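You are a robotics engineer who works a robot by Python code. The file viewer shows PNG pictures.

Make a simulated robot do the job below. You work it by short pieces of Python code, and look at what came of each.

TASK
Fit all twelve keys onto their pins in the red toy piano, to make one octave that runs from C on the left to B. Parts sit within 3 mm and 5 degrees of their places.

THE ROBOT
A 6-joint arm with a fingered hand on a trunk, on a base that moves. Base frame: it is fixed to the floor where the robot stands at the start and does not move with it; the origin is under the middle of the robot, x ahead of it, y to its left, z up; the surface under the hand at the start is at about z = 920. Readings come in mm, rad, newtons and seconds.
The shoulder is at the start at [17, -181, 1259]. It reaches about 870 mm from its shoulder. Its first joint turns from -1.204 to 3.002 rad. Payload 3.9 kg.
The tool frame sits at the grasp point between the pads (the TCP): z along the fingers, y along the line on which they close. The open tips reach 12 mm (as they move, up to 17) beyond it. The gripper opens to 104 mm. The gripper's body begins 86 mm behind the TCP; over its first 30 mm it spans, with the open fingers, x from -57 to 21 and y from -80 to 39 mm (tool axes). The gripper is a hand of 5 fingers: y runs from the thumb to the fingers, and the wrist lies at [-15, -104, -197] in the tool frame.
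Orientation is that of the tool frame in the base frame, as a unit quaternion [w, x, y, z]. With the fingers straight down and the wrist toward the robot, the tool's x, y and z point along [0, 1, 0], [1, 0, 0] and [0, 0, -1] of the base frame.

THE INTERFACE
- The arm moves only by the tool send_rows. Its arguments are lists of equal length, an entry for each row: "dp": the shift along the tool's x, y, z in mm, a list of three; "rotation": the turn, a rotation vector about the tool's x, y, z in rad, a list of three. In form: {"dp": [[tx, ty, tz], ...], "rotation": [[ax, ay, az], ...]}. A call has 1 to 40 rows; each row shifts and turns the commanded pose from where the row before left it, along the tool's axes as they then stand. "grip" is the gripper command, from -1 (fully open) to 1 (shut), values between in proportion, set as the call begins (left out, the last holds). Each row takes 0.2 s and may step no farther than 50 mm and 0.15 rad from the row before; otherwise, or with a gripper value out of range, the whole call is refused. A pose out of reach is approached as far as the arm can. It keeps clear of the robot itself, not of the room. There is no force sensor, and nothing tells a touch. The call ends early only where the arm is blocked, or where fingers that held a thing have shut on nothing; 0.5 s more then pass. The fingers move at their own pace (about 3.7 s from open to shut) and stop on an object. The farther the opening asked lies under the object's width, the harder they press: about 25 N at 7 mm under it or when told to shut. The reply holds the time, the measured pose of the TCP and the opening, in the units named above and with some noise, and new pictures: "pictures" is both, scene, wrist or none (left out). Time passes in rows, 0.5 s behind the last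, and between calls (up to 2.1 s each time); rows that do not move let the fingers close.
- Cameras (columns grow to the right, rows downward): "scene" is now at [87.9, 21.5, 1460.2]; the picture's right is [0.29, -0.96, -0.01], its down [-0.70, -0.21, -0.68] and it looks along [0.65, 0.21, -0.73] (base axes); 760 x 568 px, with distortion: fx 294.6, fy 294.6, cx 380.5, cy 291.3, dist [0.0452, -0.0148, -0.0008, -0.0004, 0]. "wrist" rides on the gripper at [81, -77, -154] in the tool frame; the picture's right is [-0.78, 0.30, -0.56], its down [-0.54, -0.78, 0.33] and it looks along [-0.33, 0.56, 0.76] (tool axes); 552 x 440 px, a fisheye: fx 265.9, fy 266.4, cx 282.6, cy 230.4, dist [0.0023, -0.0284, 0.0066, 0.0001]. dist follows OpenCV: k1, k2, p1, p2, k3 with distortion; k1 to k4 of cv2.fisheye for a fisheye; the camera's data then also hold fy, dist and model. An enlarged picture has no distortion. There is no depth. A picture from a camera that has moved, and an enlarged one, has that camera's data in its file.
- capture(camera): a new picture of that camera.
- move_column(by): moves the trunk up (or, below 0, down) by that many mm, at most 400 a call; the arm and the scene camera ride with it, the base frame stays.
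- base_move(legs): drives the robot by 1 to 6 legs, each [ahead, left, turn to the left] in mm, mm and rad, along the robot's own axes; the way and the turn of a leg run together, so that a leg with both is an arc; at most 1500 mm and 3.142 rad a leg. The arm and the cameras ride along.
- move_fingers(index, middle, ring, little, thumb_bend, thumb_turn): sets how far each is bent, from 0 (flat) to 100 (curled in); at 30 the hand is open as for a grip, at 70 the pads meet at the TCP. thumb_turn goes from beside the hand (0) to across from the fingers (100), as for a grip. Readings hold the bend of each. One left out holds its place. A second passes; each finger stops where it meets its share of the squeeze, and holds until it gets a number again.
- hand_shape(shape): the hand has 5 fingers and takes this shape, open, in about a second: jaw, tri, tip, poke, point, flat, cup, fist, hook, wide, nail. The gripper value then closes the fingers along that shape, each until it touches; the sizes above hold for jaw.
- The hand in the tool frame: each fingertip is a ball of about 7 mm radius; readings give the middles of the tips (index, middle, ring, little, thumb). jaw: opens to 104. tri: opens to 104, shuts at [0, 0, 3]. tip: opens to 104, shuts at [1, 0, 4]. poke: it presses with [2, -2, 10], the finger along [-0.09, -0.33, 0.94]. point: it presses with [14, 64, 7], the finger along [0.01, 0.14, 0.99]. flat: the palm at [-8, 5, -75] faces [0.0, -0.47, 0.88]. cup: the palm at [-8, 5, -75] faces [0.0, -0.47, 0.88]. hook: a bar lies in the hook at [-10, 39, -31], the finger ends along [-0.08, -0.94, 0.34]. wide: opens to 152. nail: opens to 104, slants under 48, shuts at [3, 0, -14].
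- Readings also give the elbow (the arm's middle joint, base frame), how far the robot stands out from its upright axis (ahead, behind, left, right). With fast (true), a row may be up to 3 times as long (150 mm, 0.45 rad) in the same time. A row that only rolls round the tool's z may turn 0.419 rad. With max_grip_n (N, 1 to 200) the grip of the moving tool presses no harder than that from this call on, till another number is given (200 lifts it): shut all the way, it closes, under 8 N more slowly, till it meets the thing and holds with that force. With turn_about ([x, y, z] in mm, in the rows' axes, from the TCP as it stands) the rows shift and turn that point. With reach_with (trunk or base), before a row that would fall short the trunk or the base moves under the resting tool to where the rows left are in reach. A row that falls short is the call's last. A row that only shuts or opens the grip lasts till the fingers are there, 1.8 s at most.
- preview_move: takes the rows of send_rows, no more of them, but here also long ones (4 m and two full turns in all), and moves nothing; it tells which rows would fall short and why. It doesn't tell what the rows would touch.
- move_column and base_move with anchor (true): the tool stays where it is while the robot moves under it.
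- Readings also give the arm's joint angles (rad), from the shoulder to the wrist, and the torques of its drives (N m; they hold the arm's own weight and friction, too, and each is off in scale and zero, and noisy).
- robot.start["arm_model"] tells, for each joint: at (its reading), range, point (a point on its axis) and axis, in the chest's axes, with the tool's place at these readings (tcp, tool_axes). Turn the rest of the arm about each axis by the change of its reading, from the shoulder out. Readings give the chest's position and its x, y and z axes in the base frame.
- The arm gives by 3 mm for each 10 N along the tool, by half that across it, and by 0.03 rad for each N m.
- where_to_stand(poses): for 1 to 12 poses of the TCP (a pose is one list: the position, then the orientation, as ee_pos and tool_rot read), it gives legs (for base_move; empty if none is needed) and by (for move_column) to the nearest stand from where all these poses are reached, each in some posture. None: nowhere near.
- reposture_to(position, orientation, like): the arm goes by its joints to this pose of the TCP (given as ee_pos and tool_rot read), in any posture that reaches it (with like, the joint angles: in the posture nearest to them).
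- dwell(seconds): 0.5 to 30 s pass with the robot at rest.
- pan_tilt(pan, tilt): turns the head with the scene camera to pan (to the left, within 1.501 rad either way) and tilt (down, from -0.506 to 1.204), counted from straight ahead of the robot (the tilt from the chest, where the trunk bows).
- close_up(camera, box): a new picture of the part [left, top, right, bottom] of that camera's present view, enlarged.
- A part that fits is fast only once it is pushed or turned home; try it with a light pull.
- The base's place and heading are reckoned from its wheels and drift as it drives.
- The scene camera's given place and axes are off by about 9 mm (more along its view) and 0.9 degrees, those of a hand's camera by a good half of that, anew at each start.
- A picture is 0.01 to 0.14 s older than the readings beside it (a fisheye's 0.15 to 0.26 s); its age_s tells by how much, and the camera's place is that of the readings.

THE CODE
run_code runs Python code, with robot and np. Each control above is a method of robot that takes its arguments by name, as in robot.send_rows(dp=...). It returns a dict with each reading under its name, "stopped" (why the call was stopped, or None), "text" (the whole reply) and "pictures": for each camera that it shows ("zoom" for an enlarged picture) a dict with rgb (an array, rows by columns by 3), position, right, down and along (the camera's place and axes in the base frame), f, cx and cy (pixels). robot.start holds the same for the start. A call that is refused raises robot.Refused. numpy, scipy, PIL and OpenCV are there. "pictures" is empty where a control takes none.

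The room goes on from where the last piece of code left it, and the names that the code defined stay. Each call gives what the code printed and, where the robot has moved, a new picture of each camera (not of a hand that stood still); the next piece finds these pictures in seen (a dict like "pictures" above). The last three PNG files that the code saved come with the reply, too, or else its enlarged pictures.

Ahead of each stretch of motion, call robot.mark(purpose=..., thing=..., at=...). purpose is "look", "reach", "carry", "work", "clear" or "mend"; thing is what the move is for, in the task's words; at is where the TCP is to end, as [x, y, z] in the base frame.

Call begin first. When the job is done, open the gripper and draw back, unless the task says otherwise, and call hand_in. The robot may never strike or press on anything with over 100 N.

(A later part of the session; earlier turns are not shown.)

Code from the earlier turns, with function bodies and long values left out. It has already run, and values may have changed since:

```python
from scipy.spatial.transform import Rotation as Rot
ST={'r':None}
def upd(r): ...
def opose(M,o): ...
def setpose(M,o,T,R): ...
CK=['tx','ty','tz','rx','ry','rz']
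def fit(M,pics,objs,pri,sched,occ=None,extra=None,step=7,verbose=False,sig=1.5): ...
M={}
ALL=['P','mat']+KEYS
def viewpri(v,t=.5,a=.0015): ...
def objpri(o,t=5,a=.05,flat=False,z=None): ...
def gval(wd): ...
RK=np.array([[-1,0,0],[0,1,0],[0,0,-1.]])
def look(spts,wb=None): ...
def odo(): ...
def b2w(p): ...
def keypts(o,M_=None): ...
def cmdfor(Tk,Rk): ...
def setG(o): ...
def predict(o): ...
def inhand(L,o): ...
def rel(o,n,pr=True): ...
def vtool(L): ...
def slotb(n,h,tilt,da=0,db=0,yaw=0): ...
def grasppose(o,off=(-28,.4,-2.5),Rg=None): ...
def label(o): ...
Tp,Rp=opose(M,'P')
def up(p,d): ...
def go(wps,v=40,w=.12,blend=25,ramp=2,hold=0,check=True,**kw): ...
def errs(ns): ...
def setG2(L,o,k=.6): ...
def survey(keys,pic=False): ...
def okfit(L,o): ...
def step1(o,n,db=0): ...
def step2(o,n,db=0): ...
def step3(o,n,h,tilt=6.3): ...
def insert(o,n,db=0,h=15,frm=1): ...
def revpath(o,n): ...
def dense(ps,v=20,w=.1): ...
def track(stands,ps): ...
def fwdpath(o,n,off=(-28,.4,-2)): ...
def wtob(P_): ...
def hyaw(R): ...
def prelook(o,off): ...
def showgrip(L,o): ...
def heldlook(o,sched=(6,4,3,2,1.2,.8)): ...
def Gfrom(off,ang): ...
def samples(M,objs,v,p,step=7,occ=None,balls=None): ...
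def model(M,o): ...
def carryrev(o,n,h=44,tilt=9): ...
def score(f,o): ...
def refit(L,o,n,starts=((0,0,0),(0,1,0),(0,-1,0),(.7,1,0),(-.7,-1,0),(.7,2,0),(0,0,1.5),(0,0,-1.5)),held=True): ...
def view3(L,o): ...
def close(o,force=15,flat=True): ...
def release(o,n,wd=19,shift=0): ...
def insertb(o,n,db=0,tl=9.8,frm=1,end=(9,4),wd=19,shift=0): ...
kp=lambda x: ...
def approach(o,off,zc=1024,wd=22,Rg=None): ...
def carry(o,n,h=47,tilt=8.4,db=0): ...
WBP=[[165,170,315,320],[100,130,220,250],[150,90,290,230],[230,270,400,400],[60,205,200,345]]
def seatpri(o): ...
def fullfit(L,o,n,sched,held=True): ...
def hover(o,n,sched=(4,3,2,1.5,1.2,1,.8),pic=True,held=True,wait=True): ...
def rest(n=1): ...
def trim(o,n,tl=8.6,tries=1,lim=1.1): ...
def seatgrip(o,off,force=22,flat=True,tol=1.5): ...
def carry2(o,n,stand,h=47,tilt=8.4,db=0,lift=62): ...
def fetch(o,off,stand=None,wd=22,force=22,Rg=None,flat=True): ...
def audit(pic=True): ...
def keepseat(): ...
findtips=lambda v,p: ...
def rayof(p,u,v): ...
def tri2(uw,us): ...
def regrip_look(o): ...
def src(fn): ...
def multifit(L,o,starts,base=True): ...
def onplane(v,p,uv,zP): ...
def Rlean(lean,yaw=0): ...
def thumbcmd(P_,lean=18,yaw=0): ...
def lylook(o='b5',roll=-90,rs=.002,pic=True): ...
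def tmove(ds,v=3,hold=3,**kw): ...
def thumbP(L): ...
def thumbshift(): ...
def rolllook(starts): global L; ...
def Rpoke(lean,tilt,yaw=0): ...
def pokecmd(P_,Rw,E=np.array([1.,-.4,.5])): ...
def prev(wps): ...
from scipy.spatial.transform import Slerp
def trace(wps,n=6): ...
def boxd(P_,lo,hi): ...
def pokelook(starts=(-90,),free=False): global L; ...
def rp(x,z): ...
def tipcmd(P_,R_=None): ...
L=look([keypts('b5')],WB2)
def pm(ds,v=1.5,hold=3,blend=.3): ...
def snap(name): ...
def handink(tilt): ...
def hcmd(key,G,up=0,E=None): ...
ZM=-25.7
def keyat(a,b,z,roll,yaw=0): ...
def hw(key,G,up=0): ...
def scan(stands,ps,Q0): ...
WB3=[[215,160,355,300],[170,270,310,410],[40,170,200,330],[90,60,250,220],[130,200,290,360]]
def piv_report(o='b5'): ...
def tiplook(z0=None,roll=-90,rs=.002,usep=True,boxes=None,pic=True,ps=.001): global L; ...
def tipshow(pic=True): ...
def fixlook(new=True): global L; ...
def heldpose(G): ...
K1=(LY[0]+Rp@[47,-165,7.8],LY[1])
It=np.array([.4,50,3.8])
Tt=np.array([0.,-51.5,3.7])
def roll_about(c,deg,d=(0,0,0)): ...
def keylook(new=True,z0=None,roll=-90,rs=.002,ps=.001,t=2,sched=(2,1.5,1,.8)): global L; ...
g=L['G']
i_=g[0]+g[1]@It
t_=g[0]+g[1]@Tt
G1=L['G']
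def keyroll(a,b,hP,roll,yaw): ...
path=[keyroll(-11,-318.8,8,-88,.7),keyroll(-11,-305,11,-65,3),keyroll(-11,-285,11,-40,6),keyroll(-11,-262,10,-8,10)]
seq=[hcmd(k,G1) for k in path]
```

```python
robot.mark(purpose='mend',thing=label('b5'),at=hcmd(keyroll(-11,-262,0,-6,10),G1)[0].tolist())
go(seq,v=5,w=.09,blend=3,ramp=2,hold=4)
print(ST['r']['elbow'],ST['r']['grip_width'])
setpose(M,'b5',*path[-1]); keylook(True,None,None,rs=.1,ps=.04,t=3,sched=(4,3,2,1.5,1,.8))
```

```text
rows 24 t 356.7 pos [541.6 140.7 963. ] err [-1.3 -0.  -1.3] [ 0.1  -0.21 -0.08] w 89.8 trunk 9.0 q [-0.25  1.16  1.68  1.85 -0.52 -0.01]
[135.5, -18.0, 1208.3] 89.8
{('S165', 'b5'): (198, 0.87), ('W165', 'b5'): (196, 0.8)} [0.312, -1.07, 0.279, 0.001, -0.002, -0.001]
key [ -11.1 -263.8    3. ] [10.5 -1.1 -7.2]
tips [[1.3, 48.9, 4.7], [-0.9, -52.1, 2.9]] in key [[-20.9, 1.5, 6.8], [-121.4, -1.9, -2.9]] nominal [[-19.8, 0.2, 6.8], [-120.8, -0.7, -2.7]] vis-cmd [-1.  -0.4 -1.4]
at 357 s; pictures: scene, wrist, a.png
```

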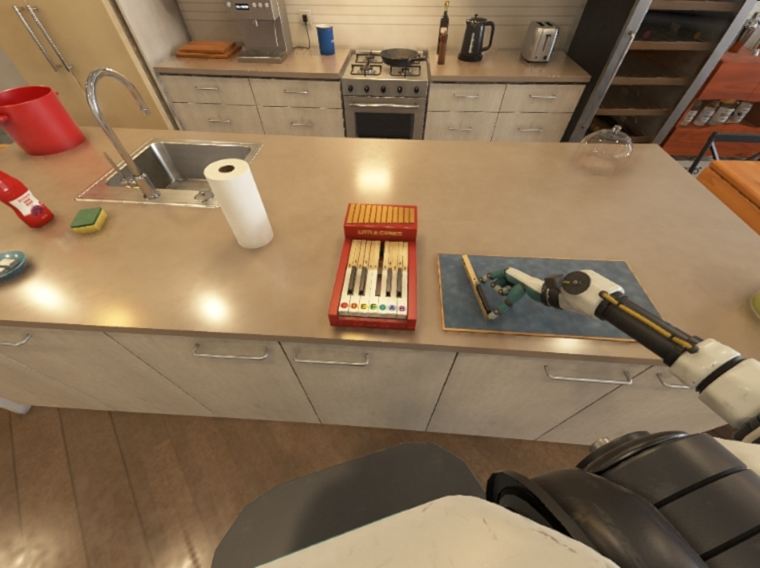

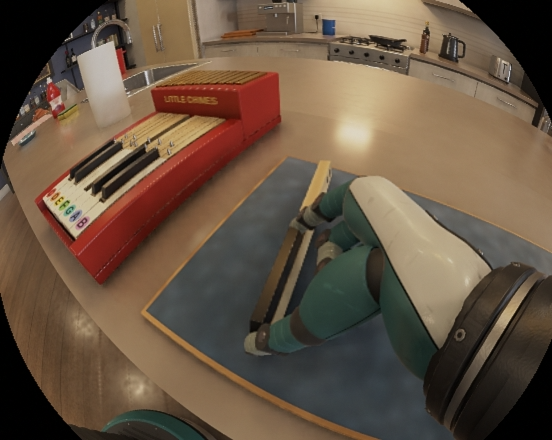

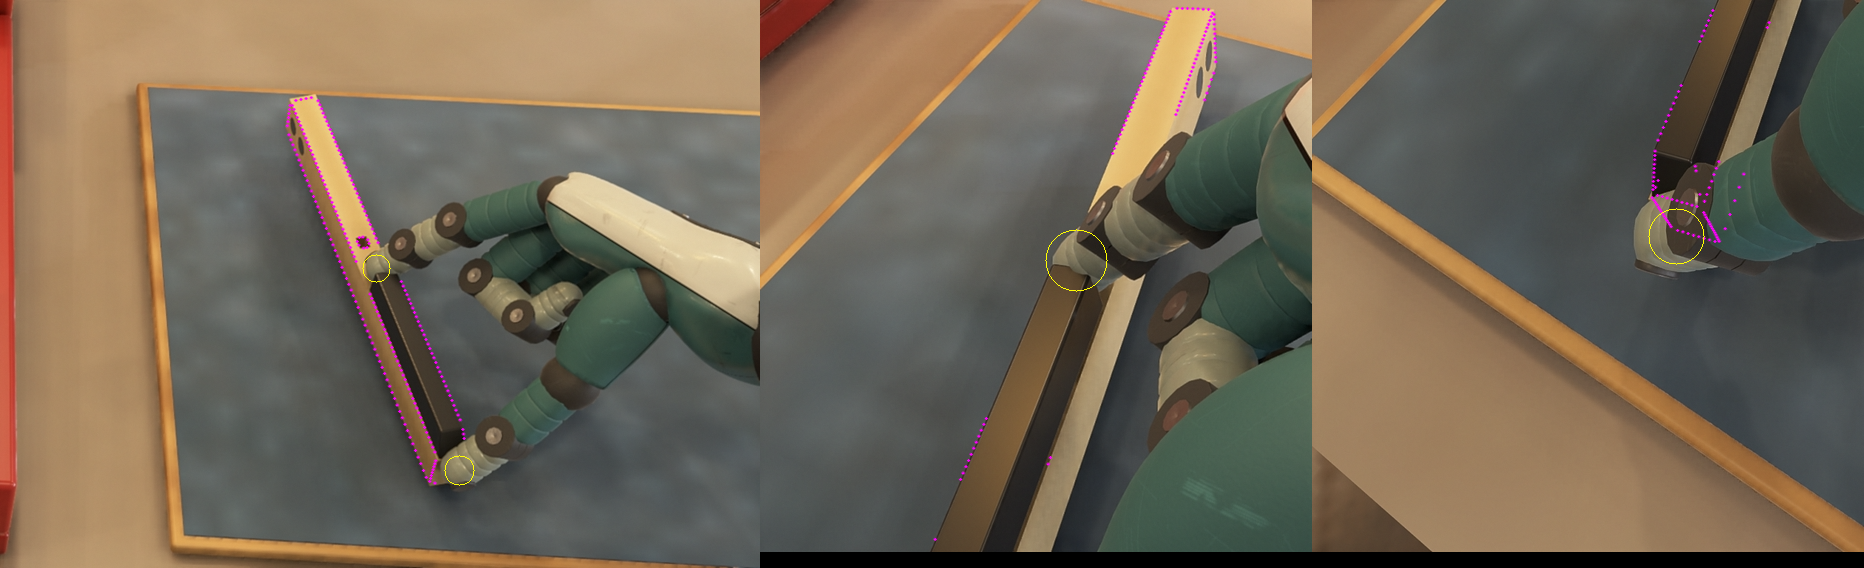

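```python
G1=L['G']; EH=np.array([-.8,-.4,-.9])
K2=keyroll(-12,-260,0.2,-2.5,10.5)
go([hcmd(K2,G1)],v=2.5,w=.03,ramp=1,hold=2)
r=upd(robot.send_rows(dp=[[0,0,0]]*2,rotation=[[0,0,0]]*2,grip=-1)); print(r['time'],r['grip_width'])
setpose(M,'b5',*keyroll(-12,-260,0,0,10.5)); keylook(True,ZM+19.93,0,rs=.003,t=3,sched=(3,2,1.5,1,.8))
```

```text
rows 7 t 358.2 pos [542.9 138.9 956.8] err [ 0.2 -0.1  0.2] [ 0.09  0.17 -0.33] w 88.2 trunk 9.0 q [-0.18  1.1   1.57  1.98 -0.62 -0.13]
360.8 95.3
{('S166', 'b5'): (211, 0.9), ('W166', 'b5'): (197, 0.72)} [0.061, -0.902, 0.166, -0.0, 0.001, 0.002]
key [ -11.1 -266.3   -5.8] [ 9.9 -0.   0. ]
tips [[-0.4, 55.9, 2.9], [0.3, -59.8, 1.7]] in key [[-12.7, 0.7, 9.3], [-128.0, -1.7, -0.3]] nominal [[-18.6, 1.8, 8.7], [-119.6, -0.3, -1.1]] vis-cmd [0.  0.4 0.3]
at 361 s; pictures: scene, wrist, a.png
```

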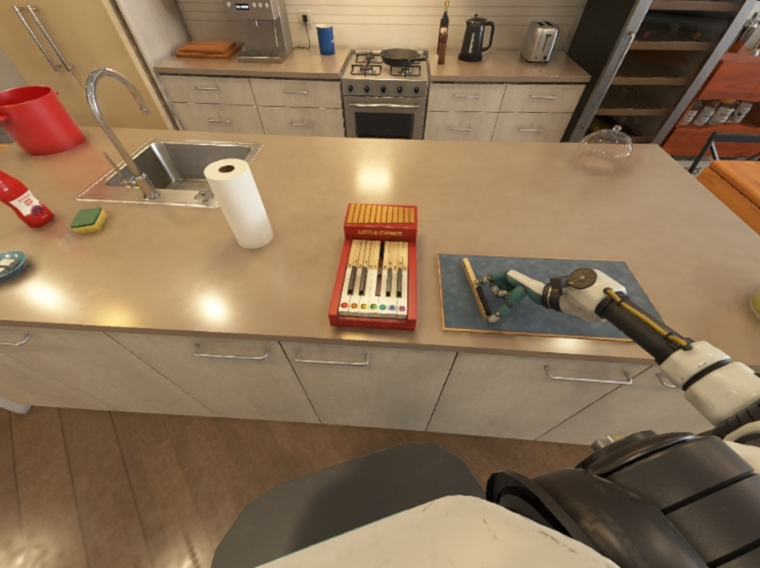

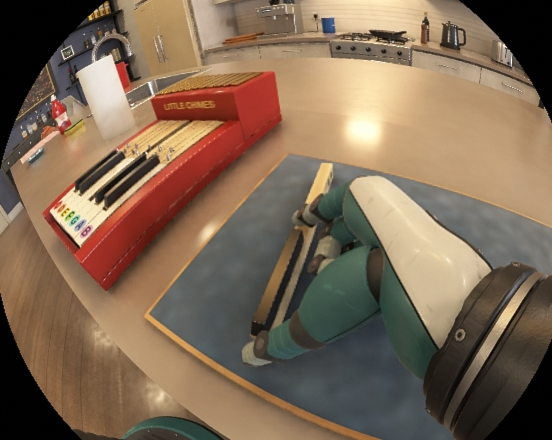

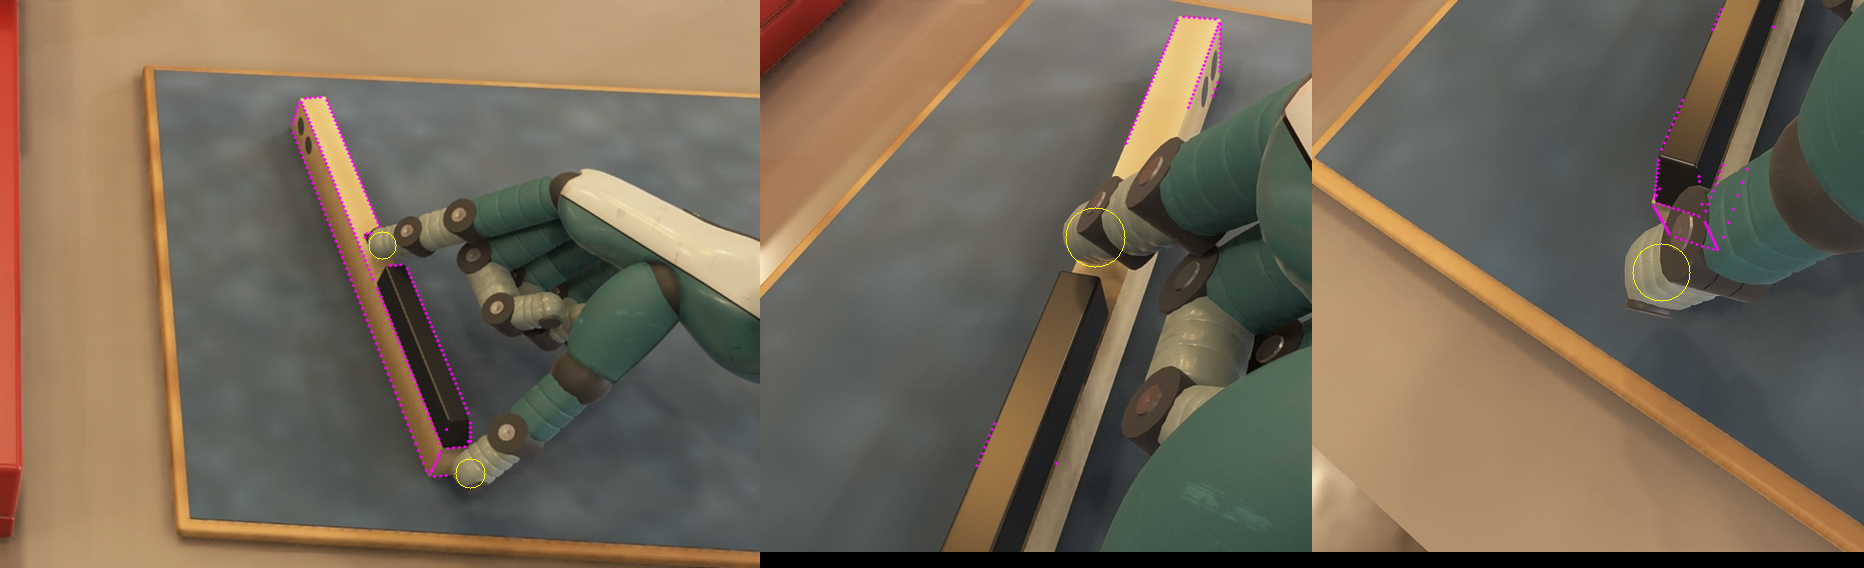

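```python
KU=opose(M,'b5')
OF5=(-43,1.2,7.0); Rg5=Rot.from_euler('x',3,degrees=True).as_matrix()@RK
gp,R=grasppose('b5',OF5,Rg5); u=-R[:,2]
robot.mark(purpose='reach',thing=label('b5'),at=gp.tolist())
p0,R0=ST['cmd']; A=odo()[0].T@Rp
Rm=Slerp([0,1],Rot.from_matrix([R0,R]))(.15).as_matrix()
go([(p0+A@[0,-4,14],R0),(p0+A@[3,-4,48],Rm)],v=10,w=.1,blend=6,ramp=1)
r=upd(robot.hand_shape(shape='tri')); print(r['time'],r['fingertips'])
go([(gp+u*46,R),(gp+u*20,R)],v=8,w=.11,blend=[8],ramp=2,hold=4,grip=gval(22))
print(ST['r']['fingertips'])
setpose(M,'b5',*KU); L=prelook('b5',OF5); showgrip(L,'b5')
```

```text
rows 6 t 362.8 pos [ 546.   135.7 1004.9] err [0.9 1.1 0.3] [ 0.17 -0.13 -0.03] w 96.2 trunk 9.0 q [-0.1   1.2   1.56  2.1  -0.78 -0.33]
363.8 [[8.3, 59.3, 3.1], [-8.9, 52.6, 4.8], [-25.4, -7.3, -56.7], [-36.2, -7.7, -61.5], [0.3, -59.8, 1.7]]
rows 22 t 369.2 pos [567.5 142.  977.3] err [-0.8 -0.2 -0.2] [ 0.51 -0.01 -0.07] w 21.7 trunk 9.0 q [ 0.57  0.7   1.22  1.33 -1.82 -1.43]
[[8.4, 18.7, 3.9], [-8.7, 17.5, 3.9], [-25.4, -7.3, -56.7], [-36.2, -7.7, -61.5], [-0.6, -19.4, 3.0]]
hand at [-42.   -0.1  27.6] [-0.25 -0.27 -3.22] {('S167', 'b5'): (148, 0.88), ('W167', 'b5'): (393, 0.94)}
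vis-cmd [ 0.8 -0.1  0.7]
at 369 s; pictures: scene, wrist, a.png
```

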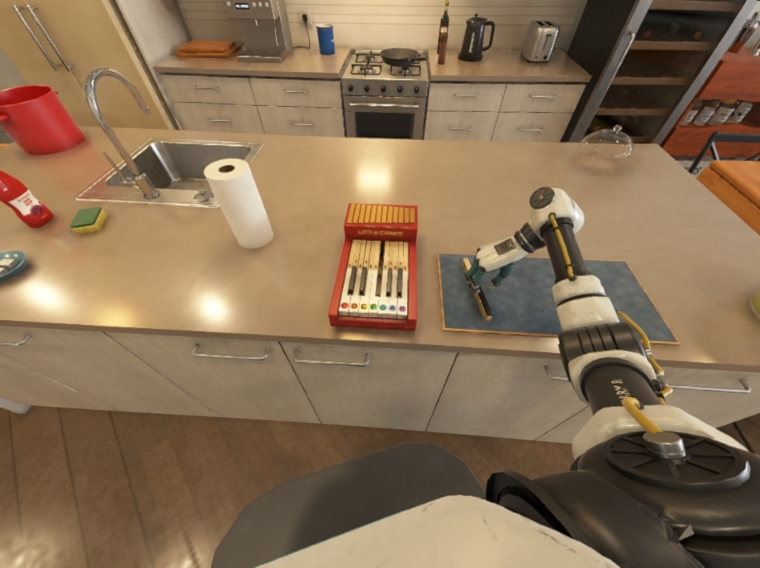

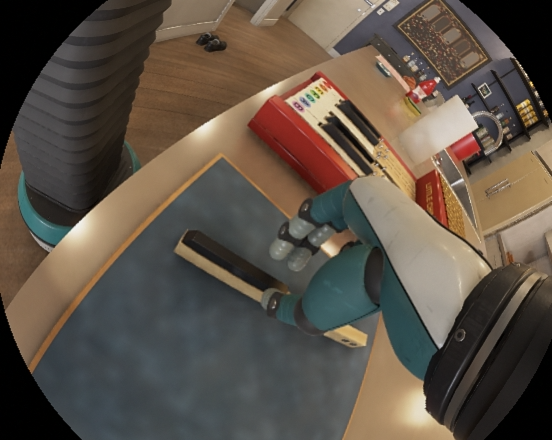

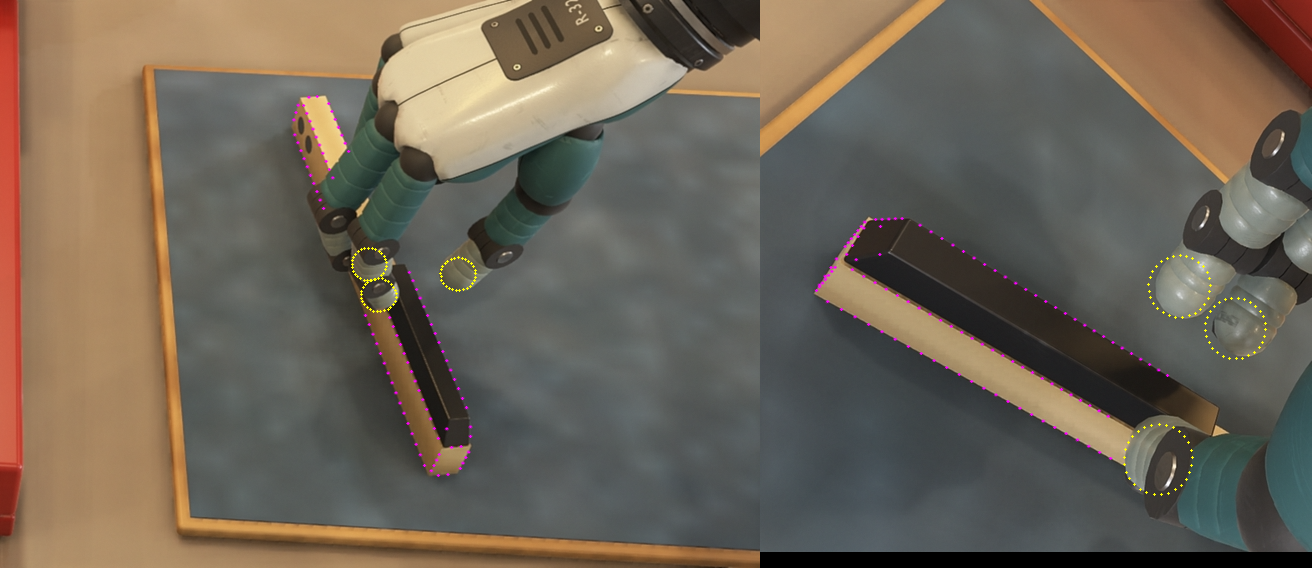

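```python
go([(gp-L['e']*[.7,.6,.6]-[0,0,.5],R)],v=7,ramp=1,hold=4)
L=prelook('b5',OF5)
if abs(L['ih'][0][2]-6.6)<1.3 and abs(L['ih'][0][1]-1.2)<1.6 and abs(L['ih'][0][0]+43)<2:
    r=upd(robot.send_rows(dp=[[0,0,0]]*3,rotation=[[0,0,0]]*3,grip=gval(1.5),max_grip_n=18))
    print(r['time'],[r['fingertips'][k] for k in (0,1,4)],r['grip_width'])
    r=rest(); print(r['time'],[r['fingertips'][k] for k in (0,1,4)],r['grip_width'])
    pw=L['wv']; L=look([keypts('b5')],WBP)
    for k in CK: M[L['wv']+'.'+k]=M[pw+'.'+k]
    L=multifit(L,'b5',[((-43,1.,6.6),(y,0,-3.5)) for y in (-2,0,2)],base=False)
showgrip(L,'b5')
```

```text
rows 8 t 370.9 pos [567.8 144.  957.2] err [0.1 0.6 0.6] [ 0.51  0.11 -0.07] w 21.7 trunk 9.0 q [ 0.56  0.68  1.17  1.3  -1.8  -1.47]
hand at [-43.    1.9   7. ] [-0.22 -0.26 -3.13] {('S168', 'b5'): (154, 0.84), ('W168', 'b5'): (395, 0.96)}
vis-cmd [-0.   0.7  1.1]
372.7 [[9.4, 10.0, 4.1], [-8.1, 9.8, 3.7], [1.3, -10.5, 3.7]] 5.9
373.0 [[9.4, 10.0, 4.1], [-8.1, 9.8, 3.7], [1.3, -10.5, 3.7]] 5.9
483 (array([-42.9,  -0.2,   7.1]), array([-1.02, -0.3 , -3.38])) {('S169', 'b5'): (140, 0.77), ('W169', 'b5'): (403, 0.93)}
481 (array([-42.9,  -0.2,   7.1]), array([-1.02, -0.3 , -3.38])) {('S169', 'b5'): (140, 0.76), ('W169', 'b5'): (403, 0.93)}
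481 (array([-42.9,  -0.2,   7.1]), array([-1.02, -0.3 , -3.39])) {('S169', 'b5'): (140, 0.76), ('W169', 'b5'): (403, 0.93)}
at 373 s; pictures: scene, wrist, a.png
```

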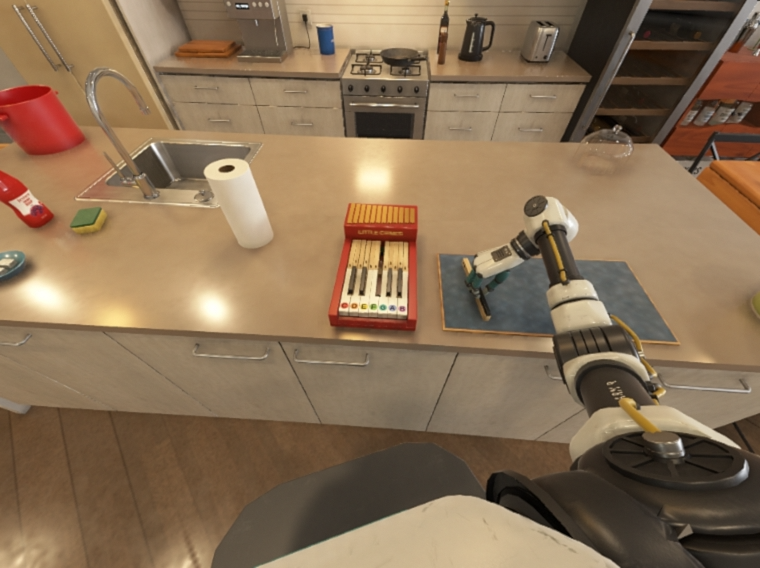

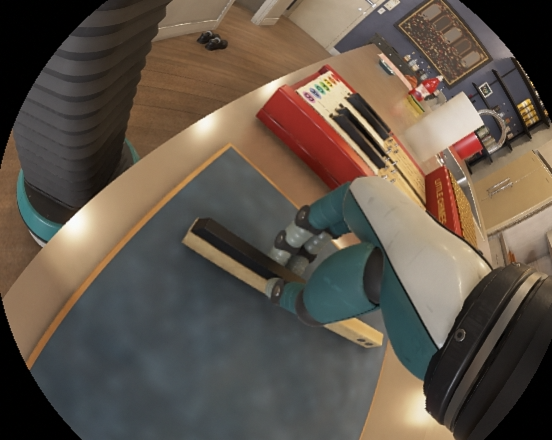

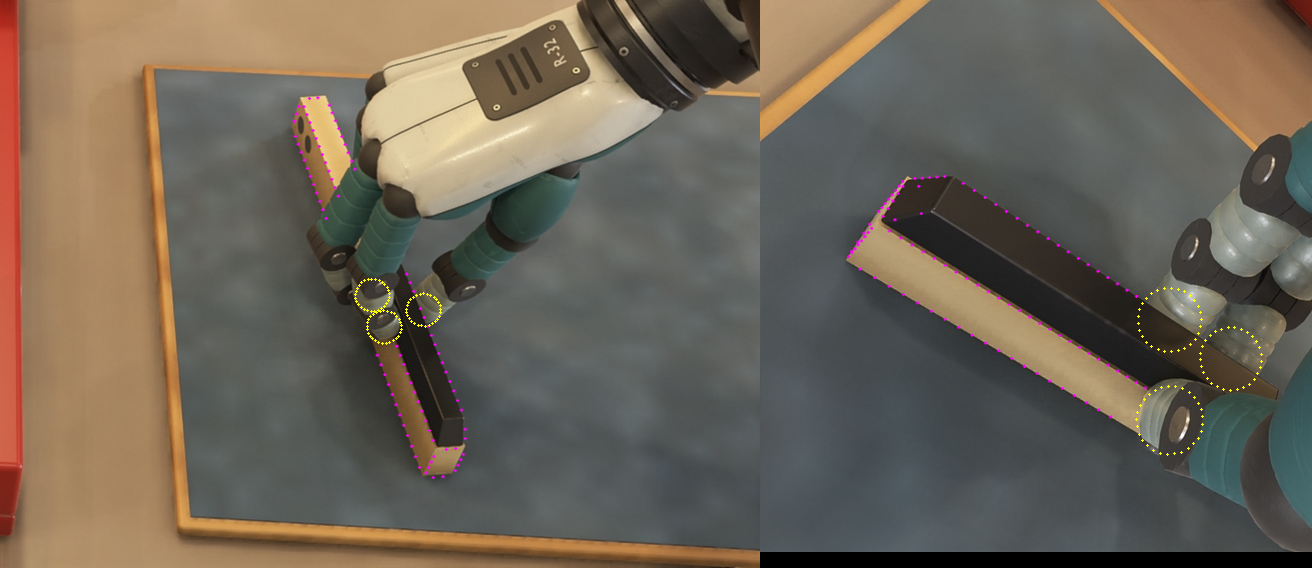

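```python
ih=L['ih']; EM=np.array([1.0,-.5,1.2]); Gfrom(ih[0]+[0,.4,.2],ih[1]+[0,3,0])
robot.mark(purpose='carry',thing=label('b5'),at=cmdfor(*slotb('F#',17,7.2))[0].tolist())
p0,R0=ST['cmd']
go([(p0+[0,0,22],R0)],v=8,ramp=2,hold=2)
r=ST['r']; print([r['fingertips'][k] for k in (0,1,4)],r['grip_width'])
pw=L['wv']; predict('b5'); L=look([keypts('b5')],WBP)
for k in CK: M[L['wv']+'.'+k]=M[pw+'.'+k]
L=multifit(L,'b5',[((-43,.2,7.2),(y,p_,-3.6)) for p_ in (1,3,5) for y in (-1.5,1)],base=False)
if L['f']['st'][(L['wv'],'b5')][1]>.8 and L['ih'][1][1]<4.5 and abs(L['ih'][1][0])<2.5:
    Gfrom(L['ih'][0],L['ih'][1]+[0,.7,0]); p0,R0=ST['cmd']
    go([(p0+[0,0,42],R0),cmdfor(*slotb('B',60,5,da=-16,db=-75)),cmdfor(*slotb('F#',59,8,da=-5,db=-5)),cmdfor(*slotb('F#',45,9.5,da=-.5))],v=18,w=.06,blend=[20,25,8],ramp=3,hold=4)
    r=ST['r']; print([r['fingertips'][k] for k in (0,1,4)],r['grip_width'])
    L=hover('b5','F#')
else: showgrip(L,'b5')
```

```text
rows 7 t 374.5 pos [568.8 144.1 977.8] err [ 1.1  0.7 -0.8] [ 0.51  0.11 -0.07] w 5.9 trunk 9.0 q [ 0.56  0.7   1.22  1.34 -1.82 -1.42]
[[9.4, 10.0, 4.1], [-8.1, 9.8, 3.7], [1.3, -10.5, 3.7]] 5.9
469 (array([-43.1,  -0.7,   7.9]), array([-0.9 ,  1.92, -3.57])) {('S170', 'b5'): (147, 0.73), ('W170', 'b5'): (397, 0.91)}
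469 (array([-43.1,  -0.7,   7.9]), array([-0.9 ,  1.92, -3.57])) {('S170', 'b5'): (147, 0.73), ('W170', 'b5'): (397, 0.91)}
469 (array([-43.1,  -0.7,   7.9]), array([-0.9 ,  1.93, -3.57])) {('S170', 'b5'): (147, 0.73), ('W170', 'b5'): (397, 0.91)}
rows 25 t 379.6 pos [ 629.2  402.4 1020.3] err [ 1.2  0.9 -0.1] [0.06 0.19 0.16] w 5.9 trunk 9.0 q [ 0.62  0.12  1.55  0.71 -1.69 -1.1 ]
[[9.4, 10.0, 4.1], [-8.1, 9.8, 3.7], [1.3, -10.5, 3.7]] 5.9
{('S171', 'P'): (251, 0.94), ('S171', 'b5'): (272, 0.76), ('W171', 'P'): (226, 0.77), ('W171', 'b5'): (392, 0.91)} tips 0  seated 0.94 0.94 dW [-0.3  0.5 -1.2] dS [ 0.5  0.3 -0.8]
vis-cmd [ 1.3 -0.5  0.6] [0.27 0.1  0.42]
in hand [-43.    0.4   6.2] [-0.63  2.45 -3.13]
b5 -> F# top [-3.6 -0.5 45.7] bottom [-0.3 -0.2 46. ] front [ 1.2 -1.3 29.1] ypr [ 0.63 -9.59  0.66]
at 380 s; pictures: scene, wrist, a.png
```

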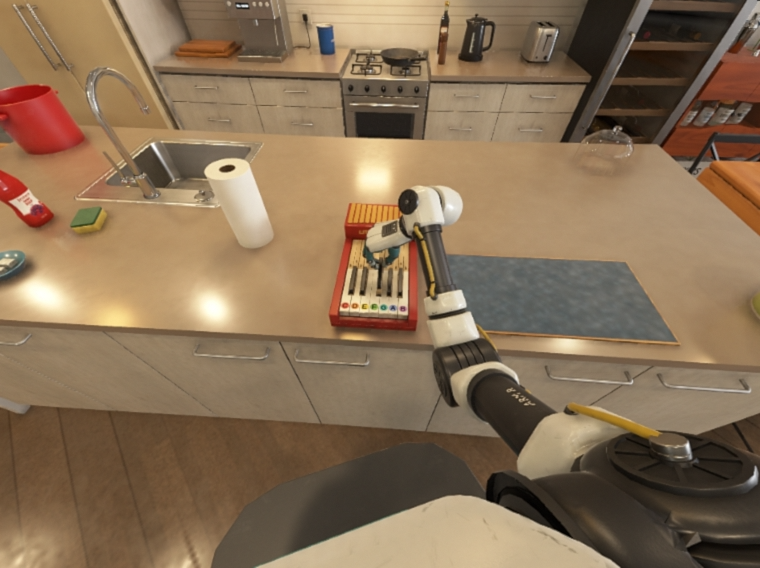

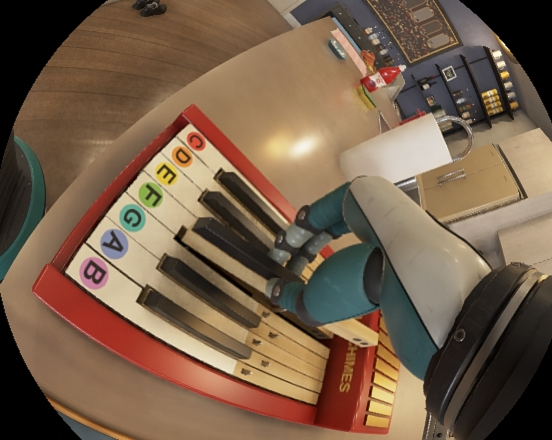

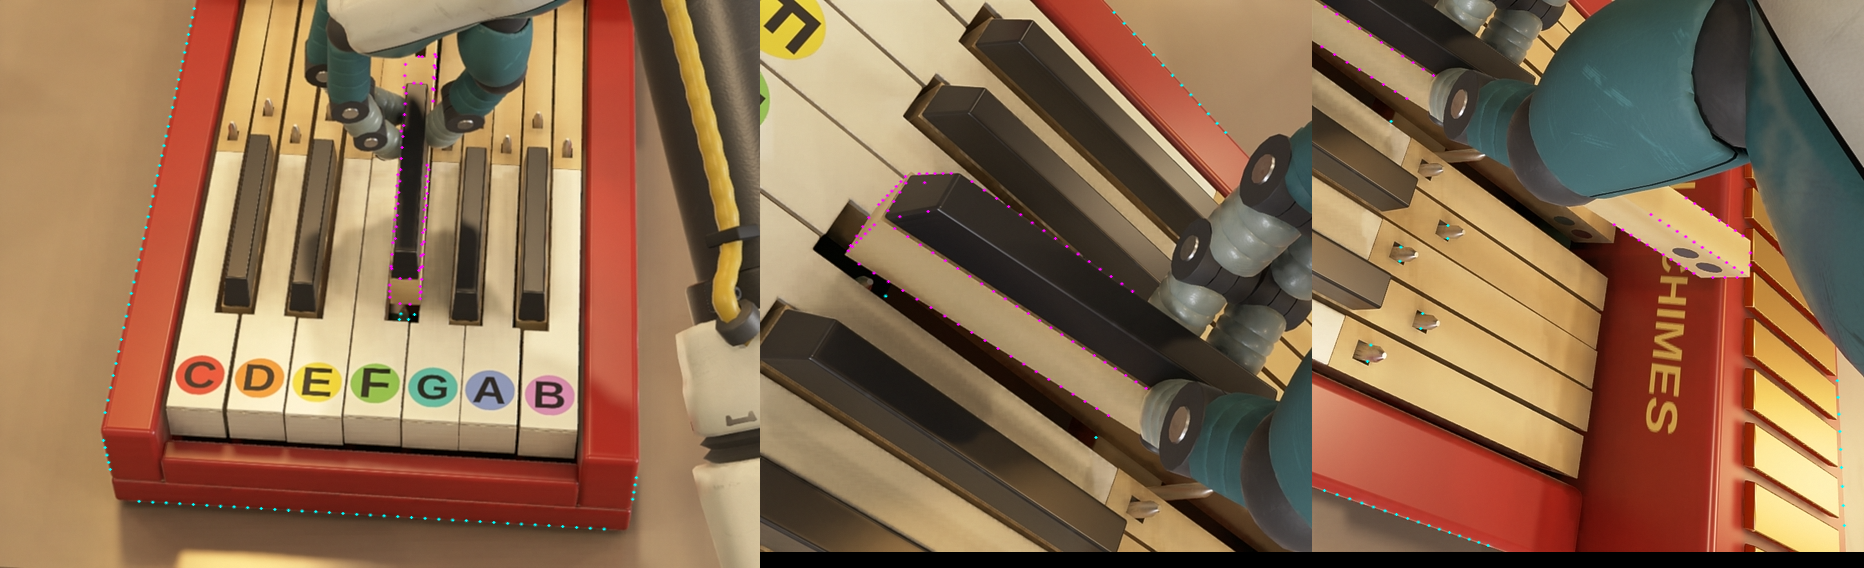

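```python
go([cmdfor(*slotb('F#',40.5,9,da=-.2,db=-.1))],v=2.5,w=.008,ramp=0,hold=3)
L=hover('b5','F#'); t,b,f,an=L['rel']
if okfit(L,'b5') and abs(f[1]+.2)<.75:
    go([cmdfor(*slotb('F#',39.5,9,da=-.3,db=-.1)),cmdfor(*slotb('F#',31.3,9,da=-.4,db=-.1))],v=3,w=.01,blend=.5,ramp=0,hold=3)
    L=hover('b5','F#')
```

```text
rows 6 t 380.9 pos [ 628.5  403.2 1013.7] err [-0.   0.9 -1.3] [ 0.07 -0.15 -0.13] w 5.8 trunk 9.0 q [ 0.61  0.1   1.54  0.69 -1.68 -1.09]
{('S172', 'P'): (235, 0.96), ('S172', 'b5'): (269, 0.73), ('W172', 'P'): (205, 0.68), ('W172', 'b5'): (392, 0.96)} tips 0  seated 0.95 0.95 dW [-0.5  1.7 -2. ] dS [ 0.5  0.4 -0.8]
vis-cmd [ 0.  -1.3 -0.1] [ 0.36 -0.18  0.19]
in hand [-43.1  -0.    6.9] [-0.72  2.24 -3.16]
b5 -> F# top [-4.3 -0.6 39. ] bottom [-1.  -0.6 39.3] front [ 0.4 -0.3 22.5] ypr [-0.17 -9.53  0.17]
rows 7 t 382.4 pos [ 627.6  403.3 1005.6] err [-1.1  1.1 -1.1] [ 0.08  0.22 -0.19] w 5.8 trunk 9.0 q [ 0.61  0.11  1.52  0.69 -1.67 -1.1 ]
{('S173', 'P'): (221, 0.96), ('S173', 'b5'): (264, 0.8), ('W173', 'P'): (188, 0.71), ('W173', 'b5'): (341, 0.98)} tips 0  seated 0.96 0.96 dW [-0.3  0.2 -2.2] dS [ 0.5  0.4 -0.7]
vis-cmd [ 0.  -0.9 -0.6] [0.41 0.16 0.  ]
in hand [-42.7   0.3   6.5] [-0.9   2.32 -2.85]
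b5 -> F# top [-4.6 -0.7 29.9] bottom [-1.5 -0.6 30.2] front [-0.3  0.1 14.7] ypr [-0.36 -8.77  0.54]
at 382 s; pictures: scene, wrist, a.png
```

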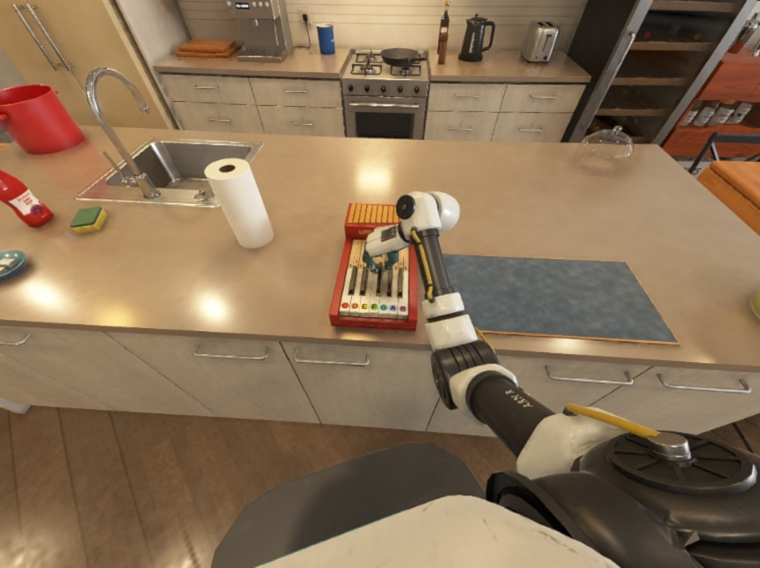

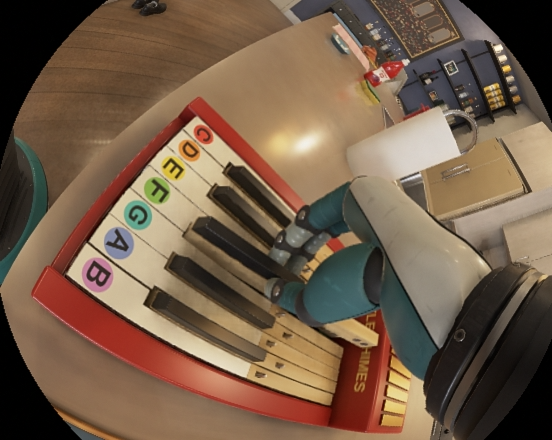

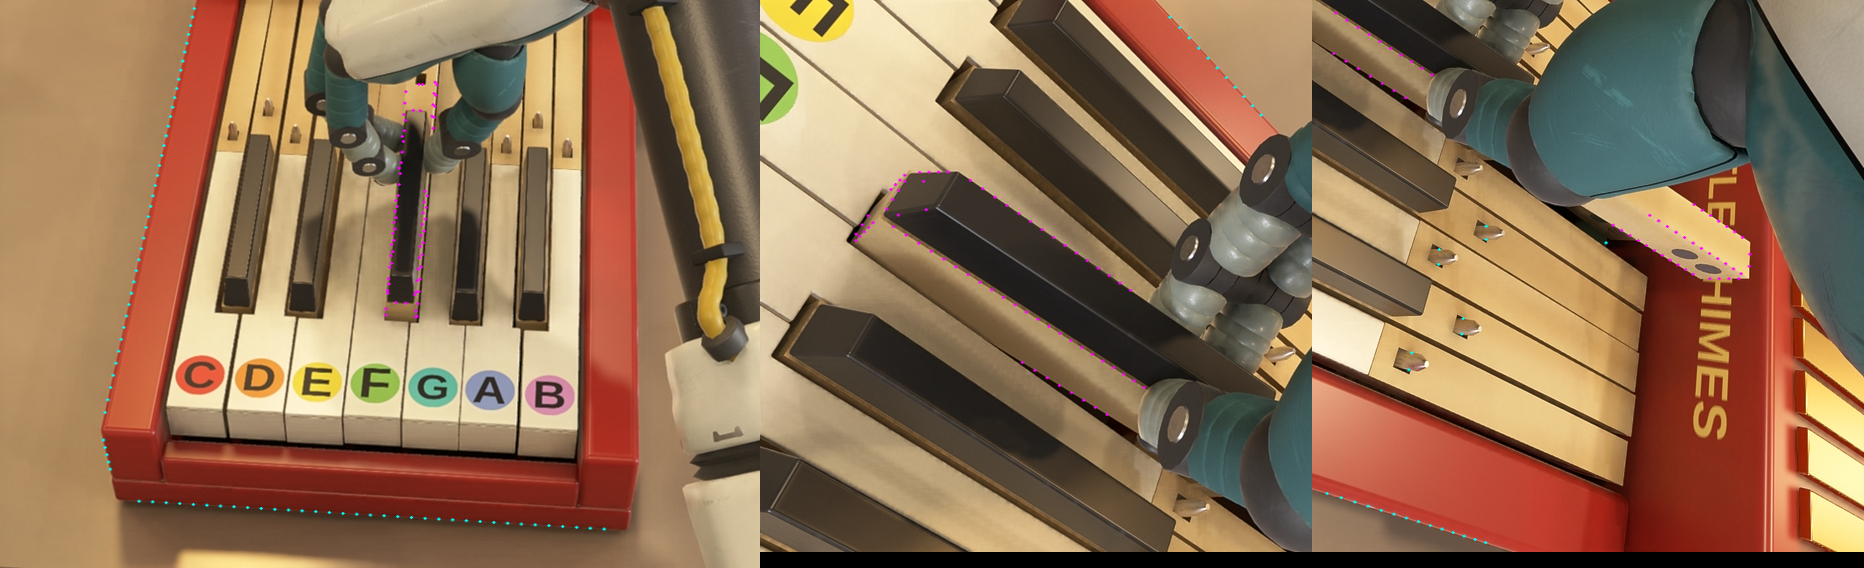

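```python
go([cmdfor(*slotb('F#',31,8.8,da=.1,db=.1)),cmdfor(*slotb('F#',30.5,8.8,da=.1,db=.1)),cmdfor(*slotb('F#',24.3,8.7,da=.4))],v=1.7,w=.012,blend=.2,ramp=0,hold=3)
L=hover('b5','F#'); t,b,f,an=L['rel']
if okfit(L,'b5') and b[2]<26.3 and abs(an[1]+8.7)<1.3 and abs(f[1])<1.1:
    go([cmdfor(*slotb('F#',19.5,8,da=.4)),cmdfor(*slotb('F#',16,6.6,da=.2))],v=3,w=.015,blend=.5,ramp=0,hold=3)
    L=hover('b5','F#',sched=(2,1.5,1.2,1,.8))
```

```text
rows 8 t 384.1 pos [629.2 403.7 999.6] err [-0.8  1.4 -0.3] [0.14 0.1  0.16] w 5.7 trunk 9.0 q [ 0.61  0.1   1.5   0.69 -1.66 -1.12]
{('S174', 'P'): (221, 0.96), ('S174', 'b5'): (200, 0.64), ('W174', 'P'): (180, 0.73), ('W174', 'b5'): (240, 0.77)} tips 0  seated 0.94 0.96 dW [-0.7  0.2 -0.8] dS [ 0.4  0.3 -0.9]
vis-cmd [-0.1 -1.2  0.3] [ 0.38 -0.15  0.29]
in hand [-40.3  -0.5   7. ] [-1.58  1.41 -3.35]
b5 -> F# top [-5.6 -0.1 23.9] bottom [-2.2 -0.2 24.2] front [-0.7  0.7  6.8] ypr [-0.53 -9.88 -0.21]
at 384 s; pictures: scene, wrist, a.png
```

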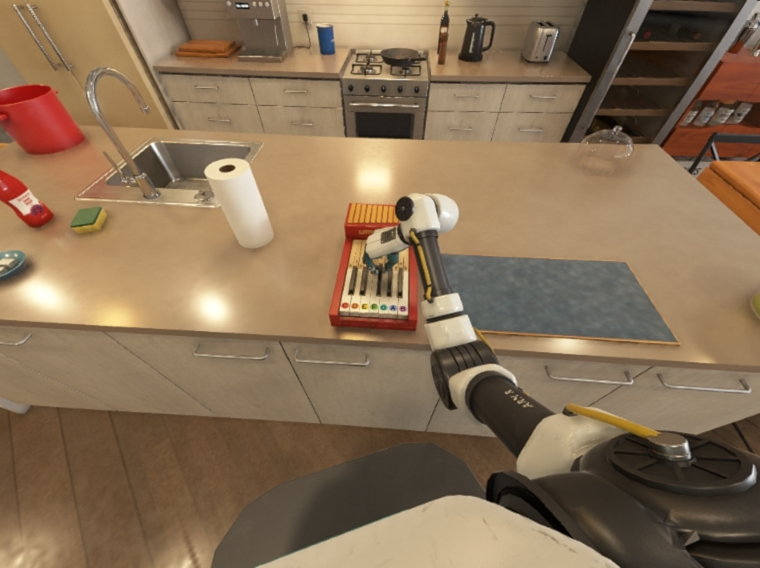

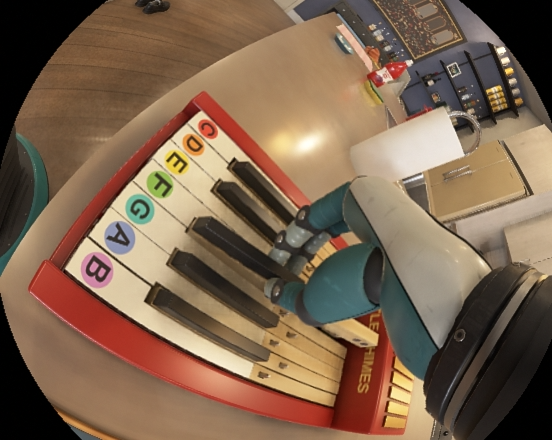

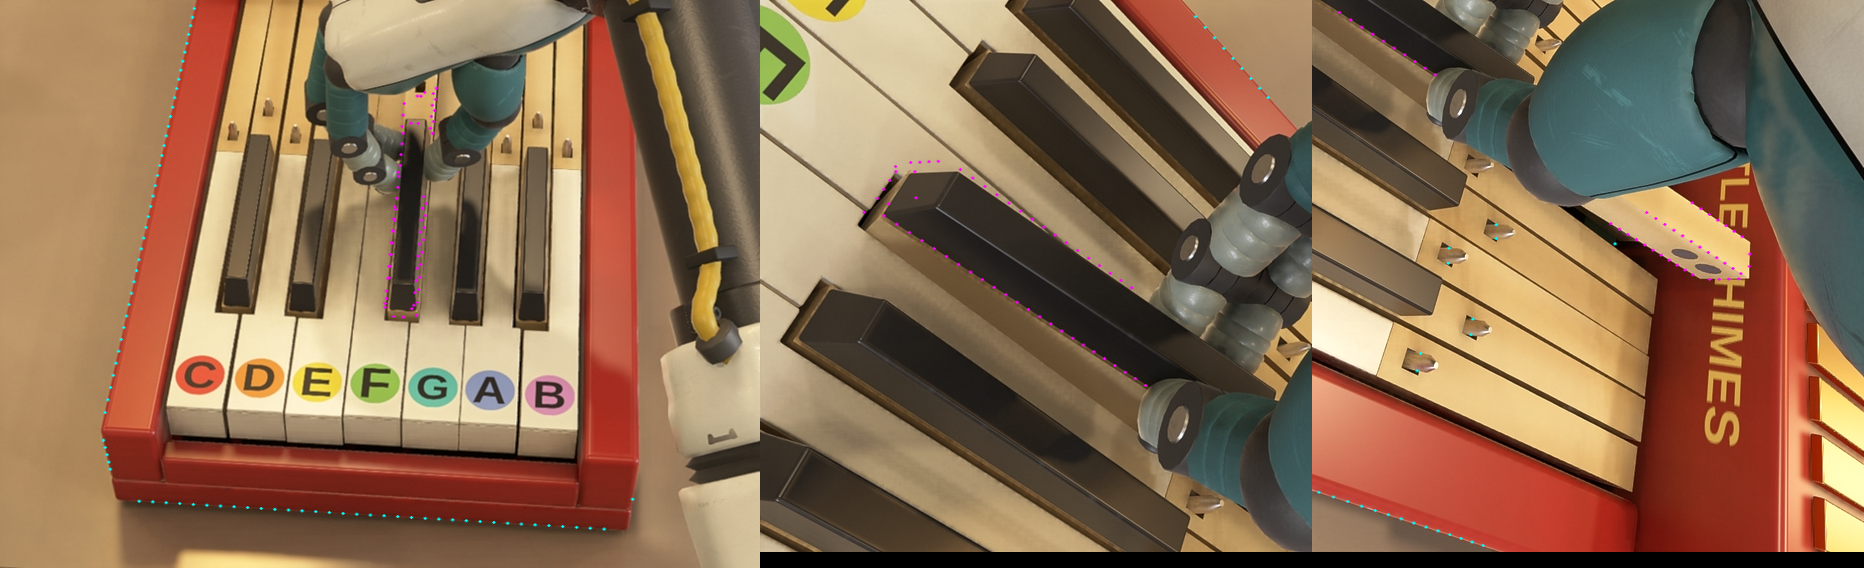

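```python
pv,Rv=vtool(L); Rk=Rv@RK.T@Rot.from_euler('ZYX',[-.9,2.32,-2.85],degrees=True).as_matrix(); setpose(M,'b5',pv-Rk@np.array([-42.9,.3,6.5]),Rk)
f_=fit(M,L['pics'],['b5'],objpri('b5',1,.02),(1,.8,.7),occ=ALL); print(f_['st'],inhand(L,'b5')); t,b,f,an=rel('b5','F#')
setG('b5'); setG2(L,'b5')
if b[2]<26.3 and abs(f[1])<1.1 and abs(b[0])<1.5:
    go([cmdfor(*slotb('F#',19.5,8,da=.4)),cmdfor(*slotb('F#',16.3,6.7,da=.2))],v=3,w=.015,blend=.5,ramp=0,hold=3)
    L=hover('b5','F#',sched=(1.5,1.2,1,.8))
```

```text
{('S174', 'b5'): (215, 0.69), ('W174', 'b5'): (313, 0.92)} (array([-42.7,   0.3,   6.5]), array([-0.85,  2.38, -3.18]))
b5 -> F# top [-3.4 -0.4 24.1] bottom [-0.3 -0.4 24.3] front [ 1.  -0.8  8.5] ypr [ 0.25 -8.96 -0.2 ]
vis-cmd [-0.1 -1.2  0.3] [ 0.38 -0.15  0.29]
rows 7 t 385.6 pos [630.6 402.9 993.1] err [-0.   0.6 -0. ] [-0.01 -0.08  0.01] w 5.0 trunk 9.0 q [ 0.62  0.11  1.46  0.7  -1.66 -1.12]
{('S175', 'P'): (220, 0.96), ('S175', 'b5'): (225, 0.65), ('W175', 'P'): (176, 0.88), ('W175', 'b5'): (276, 0.66)} tips 0  seated 0.96 0.97 dW [-0.5  0.7 -1. ] dS [ 0.4  0.5 -1. ]
vis-cmd [ 0.1 -1.2  0.8] [ 0.2  -0.1   0.24]
in hand [-42.3   0.2   5.8] [-1.05  0.69 -2.53]
b5 -> F# top [-3.1 -0.4 18.2] bottom [-0.1 -0.2 18.4] front [1.  0.2 3.4] ypr [-0.23 -8.52  0.66]
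at 386 s; pictures: scene, wrist, a.png
```

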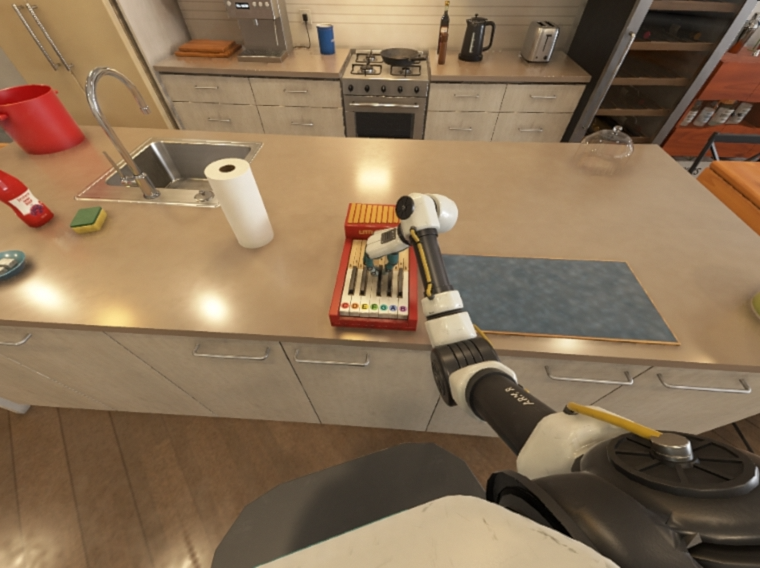

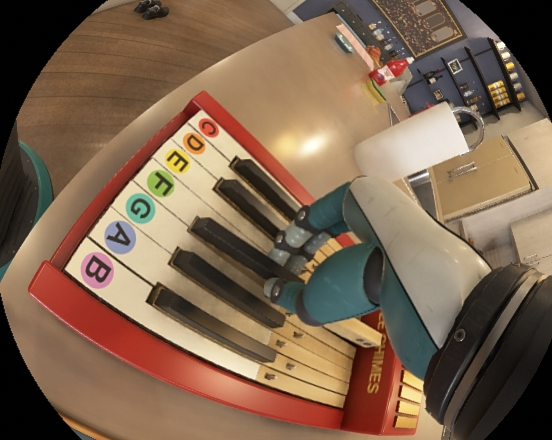

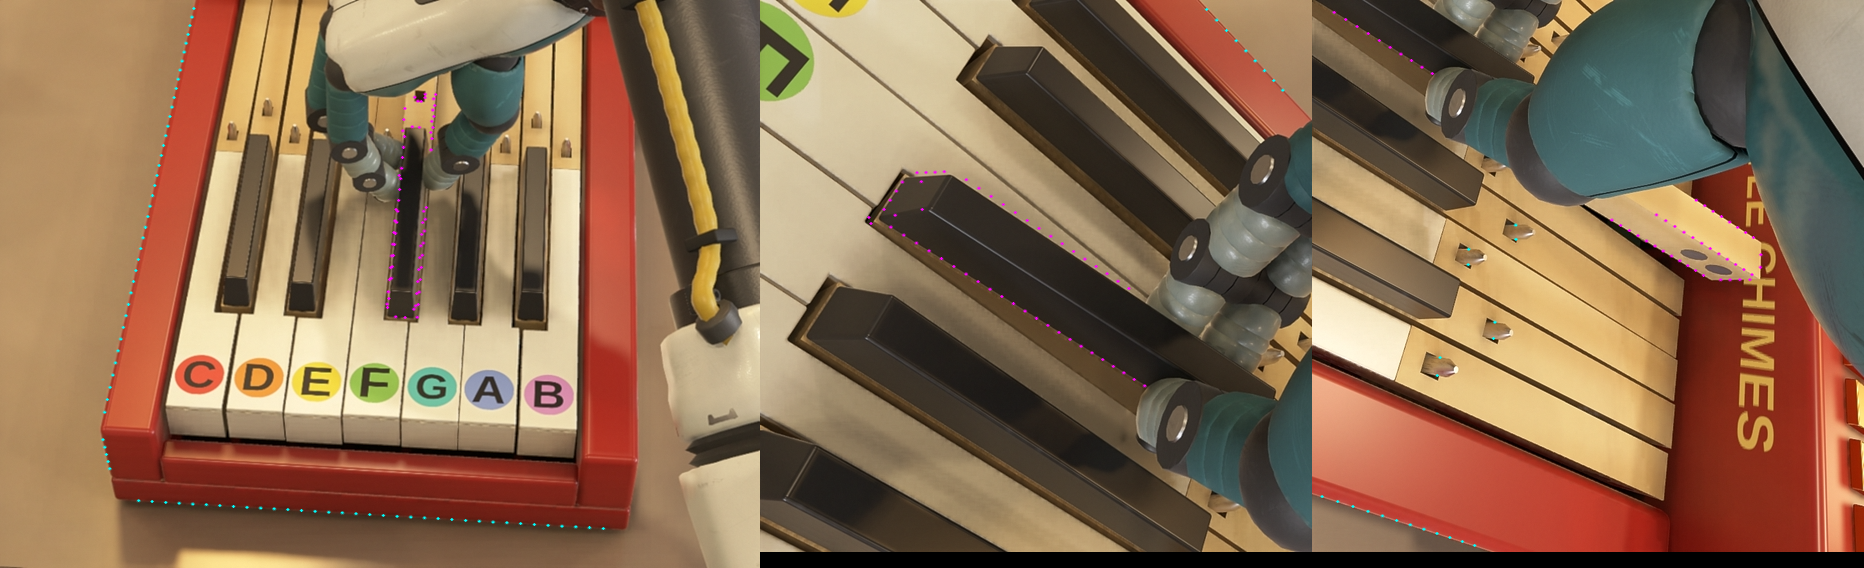

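```python
go([cmdfor(*slotb('F#',16.3,6.3,da=.7,db=-.2))],v=1.5,w=.012,ramp=0,hold=3)
L=hover('b5','F#',sched=(1.5,1.2,1,.8))
```

```text
rows 7 t 387.1 pos [631.7 403.4 991.9] err [ 0.1  1.5 -0.7] [ 0.07  0.01 -0.06] w 5.0 trunk 9.0 q [ 0.65  0.11  1.41  0.71 -1.68 -1.11]
{('S176', 'P'): (220, 0.96), ('S176', 'b5'): (227, 0.63), ('W176', 'P'): (176, 0.9), ('W176', 'b5'): (247, 0.74)} tips 0  seated 0.94 0.97 dW [-1.8  1.2 -1. ] dS [ 0.5  0.5 -0.9]
vis-cmd [-0.5 -1.  -0. ] [ 0.46 -0.19  0.21]
in hand [-42.1  -0.5   7.8] [-2.4  -2.85 -0.82]
b5 -> F# top [-2.6 -0.5 16. ] bottom [ 0.9  0.2 16.3] front [ 2.5  2.8 -1.3] ypr [ -1.54 -10.03   2.21]
at 387 s; pictures: scene, wrist, a.png
```

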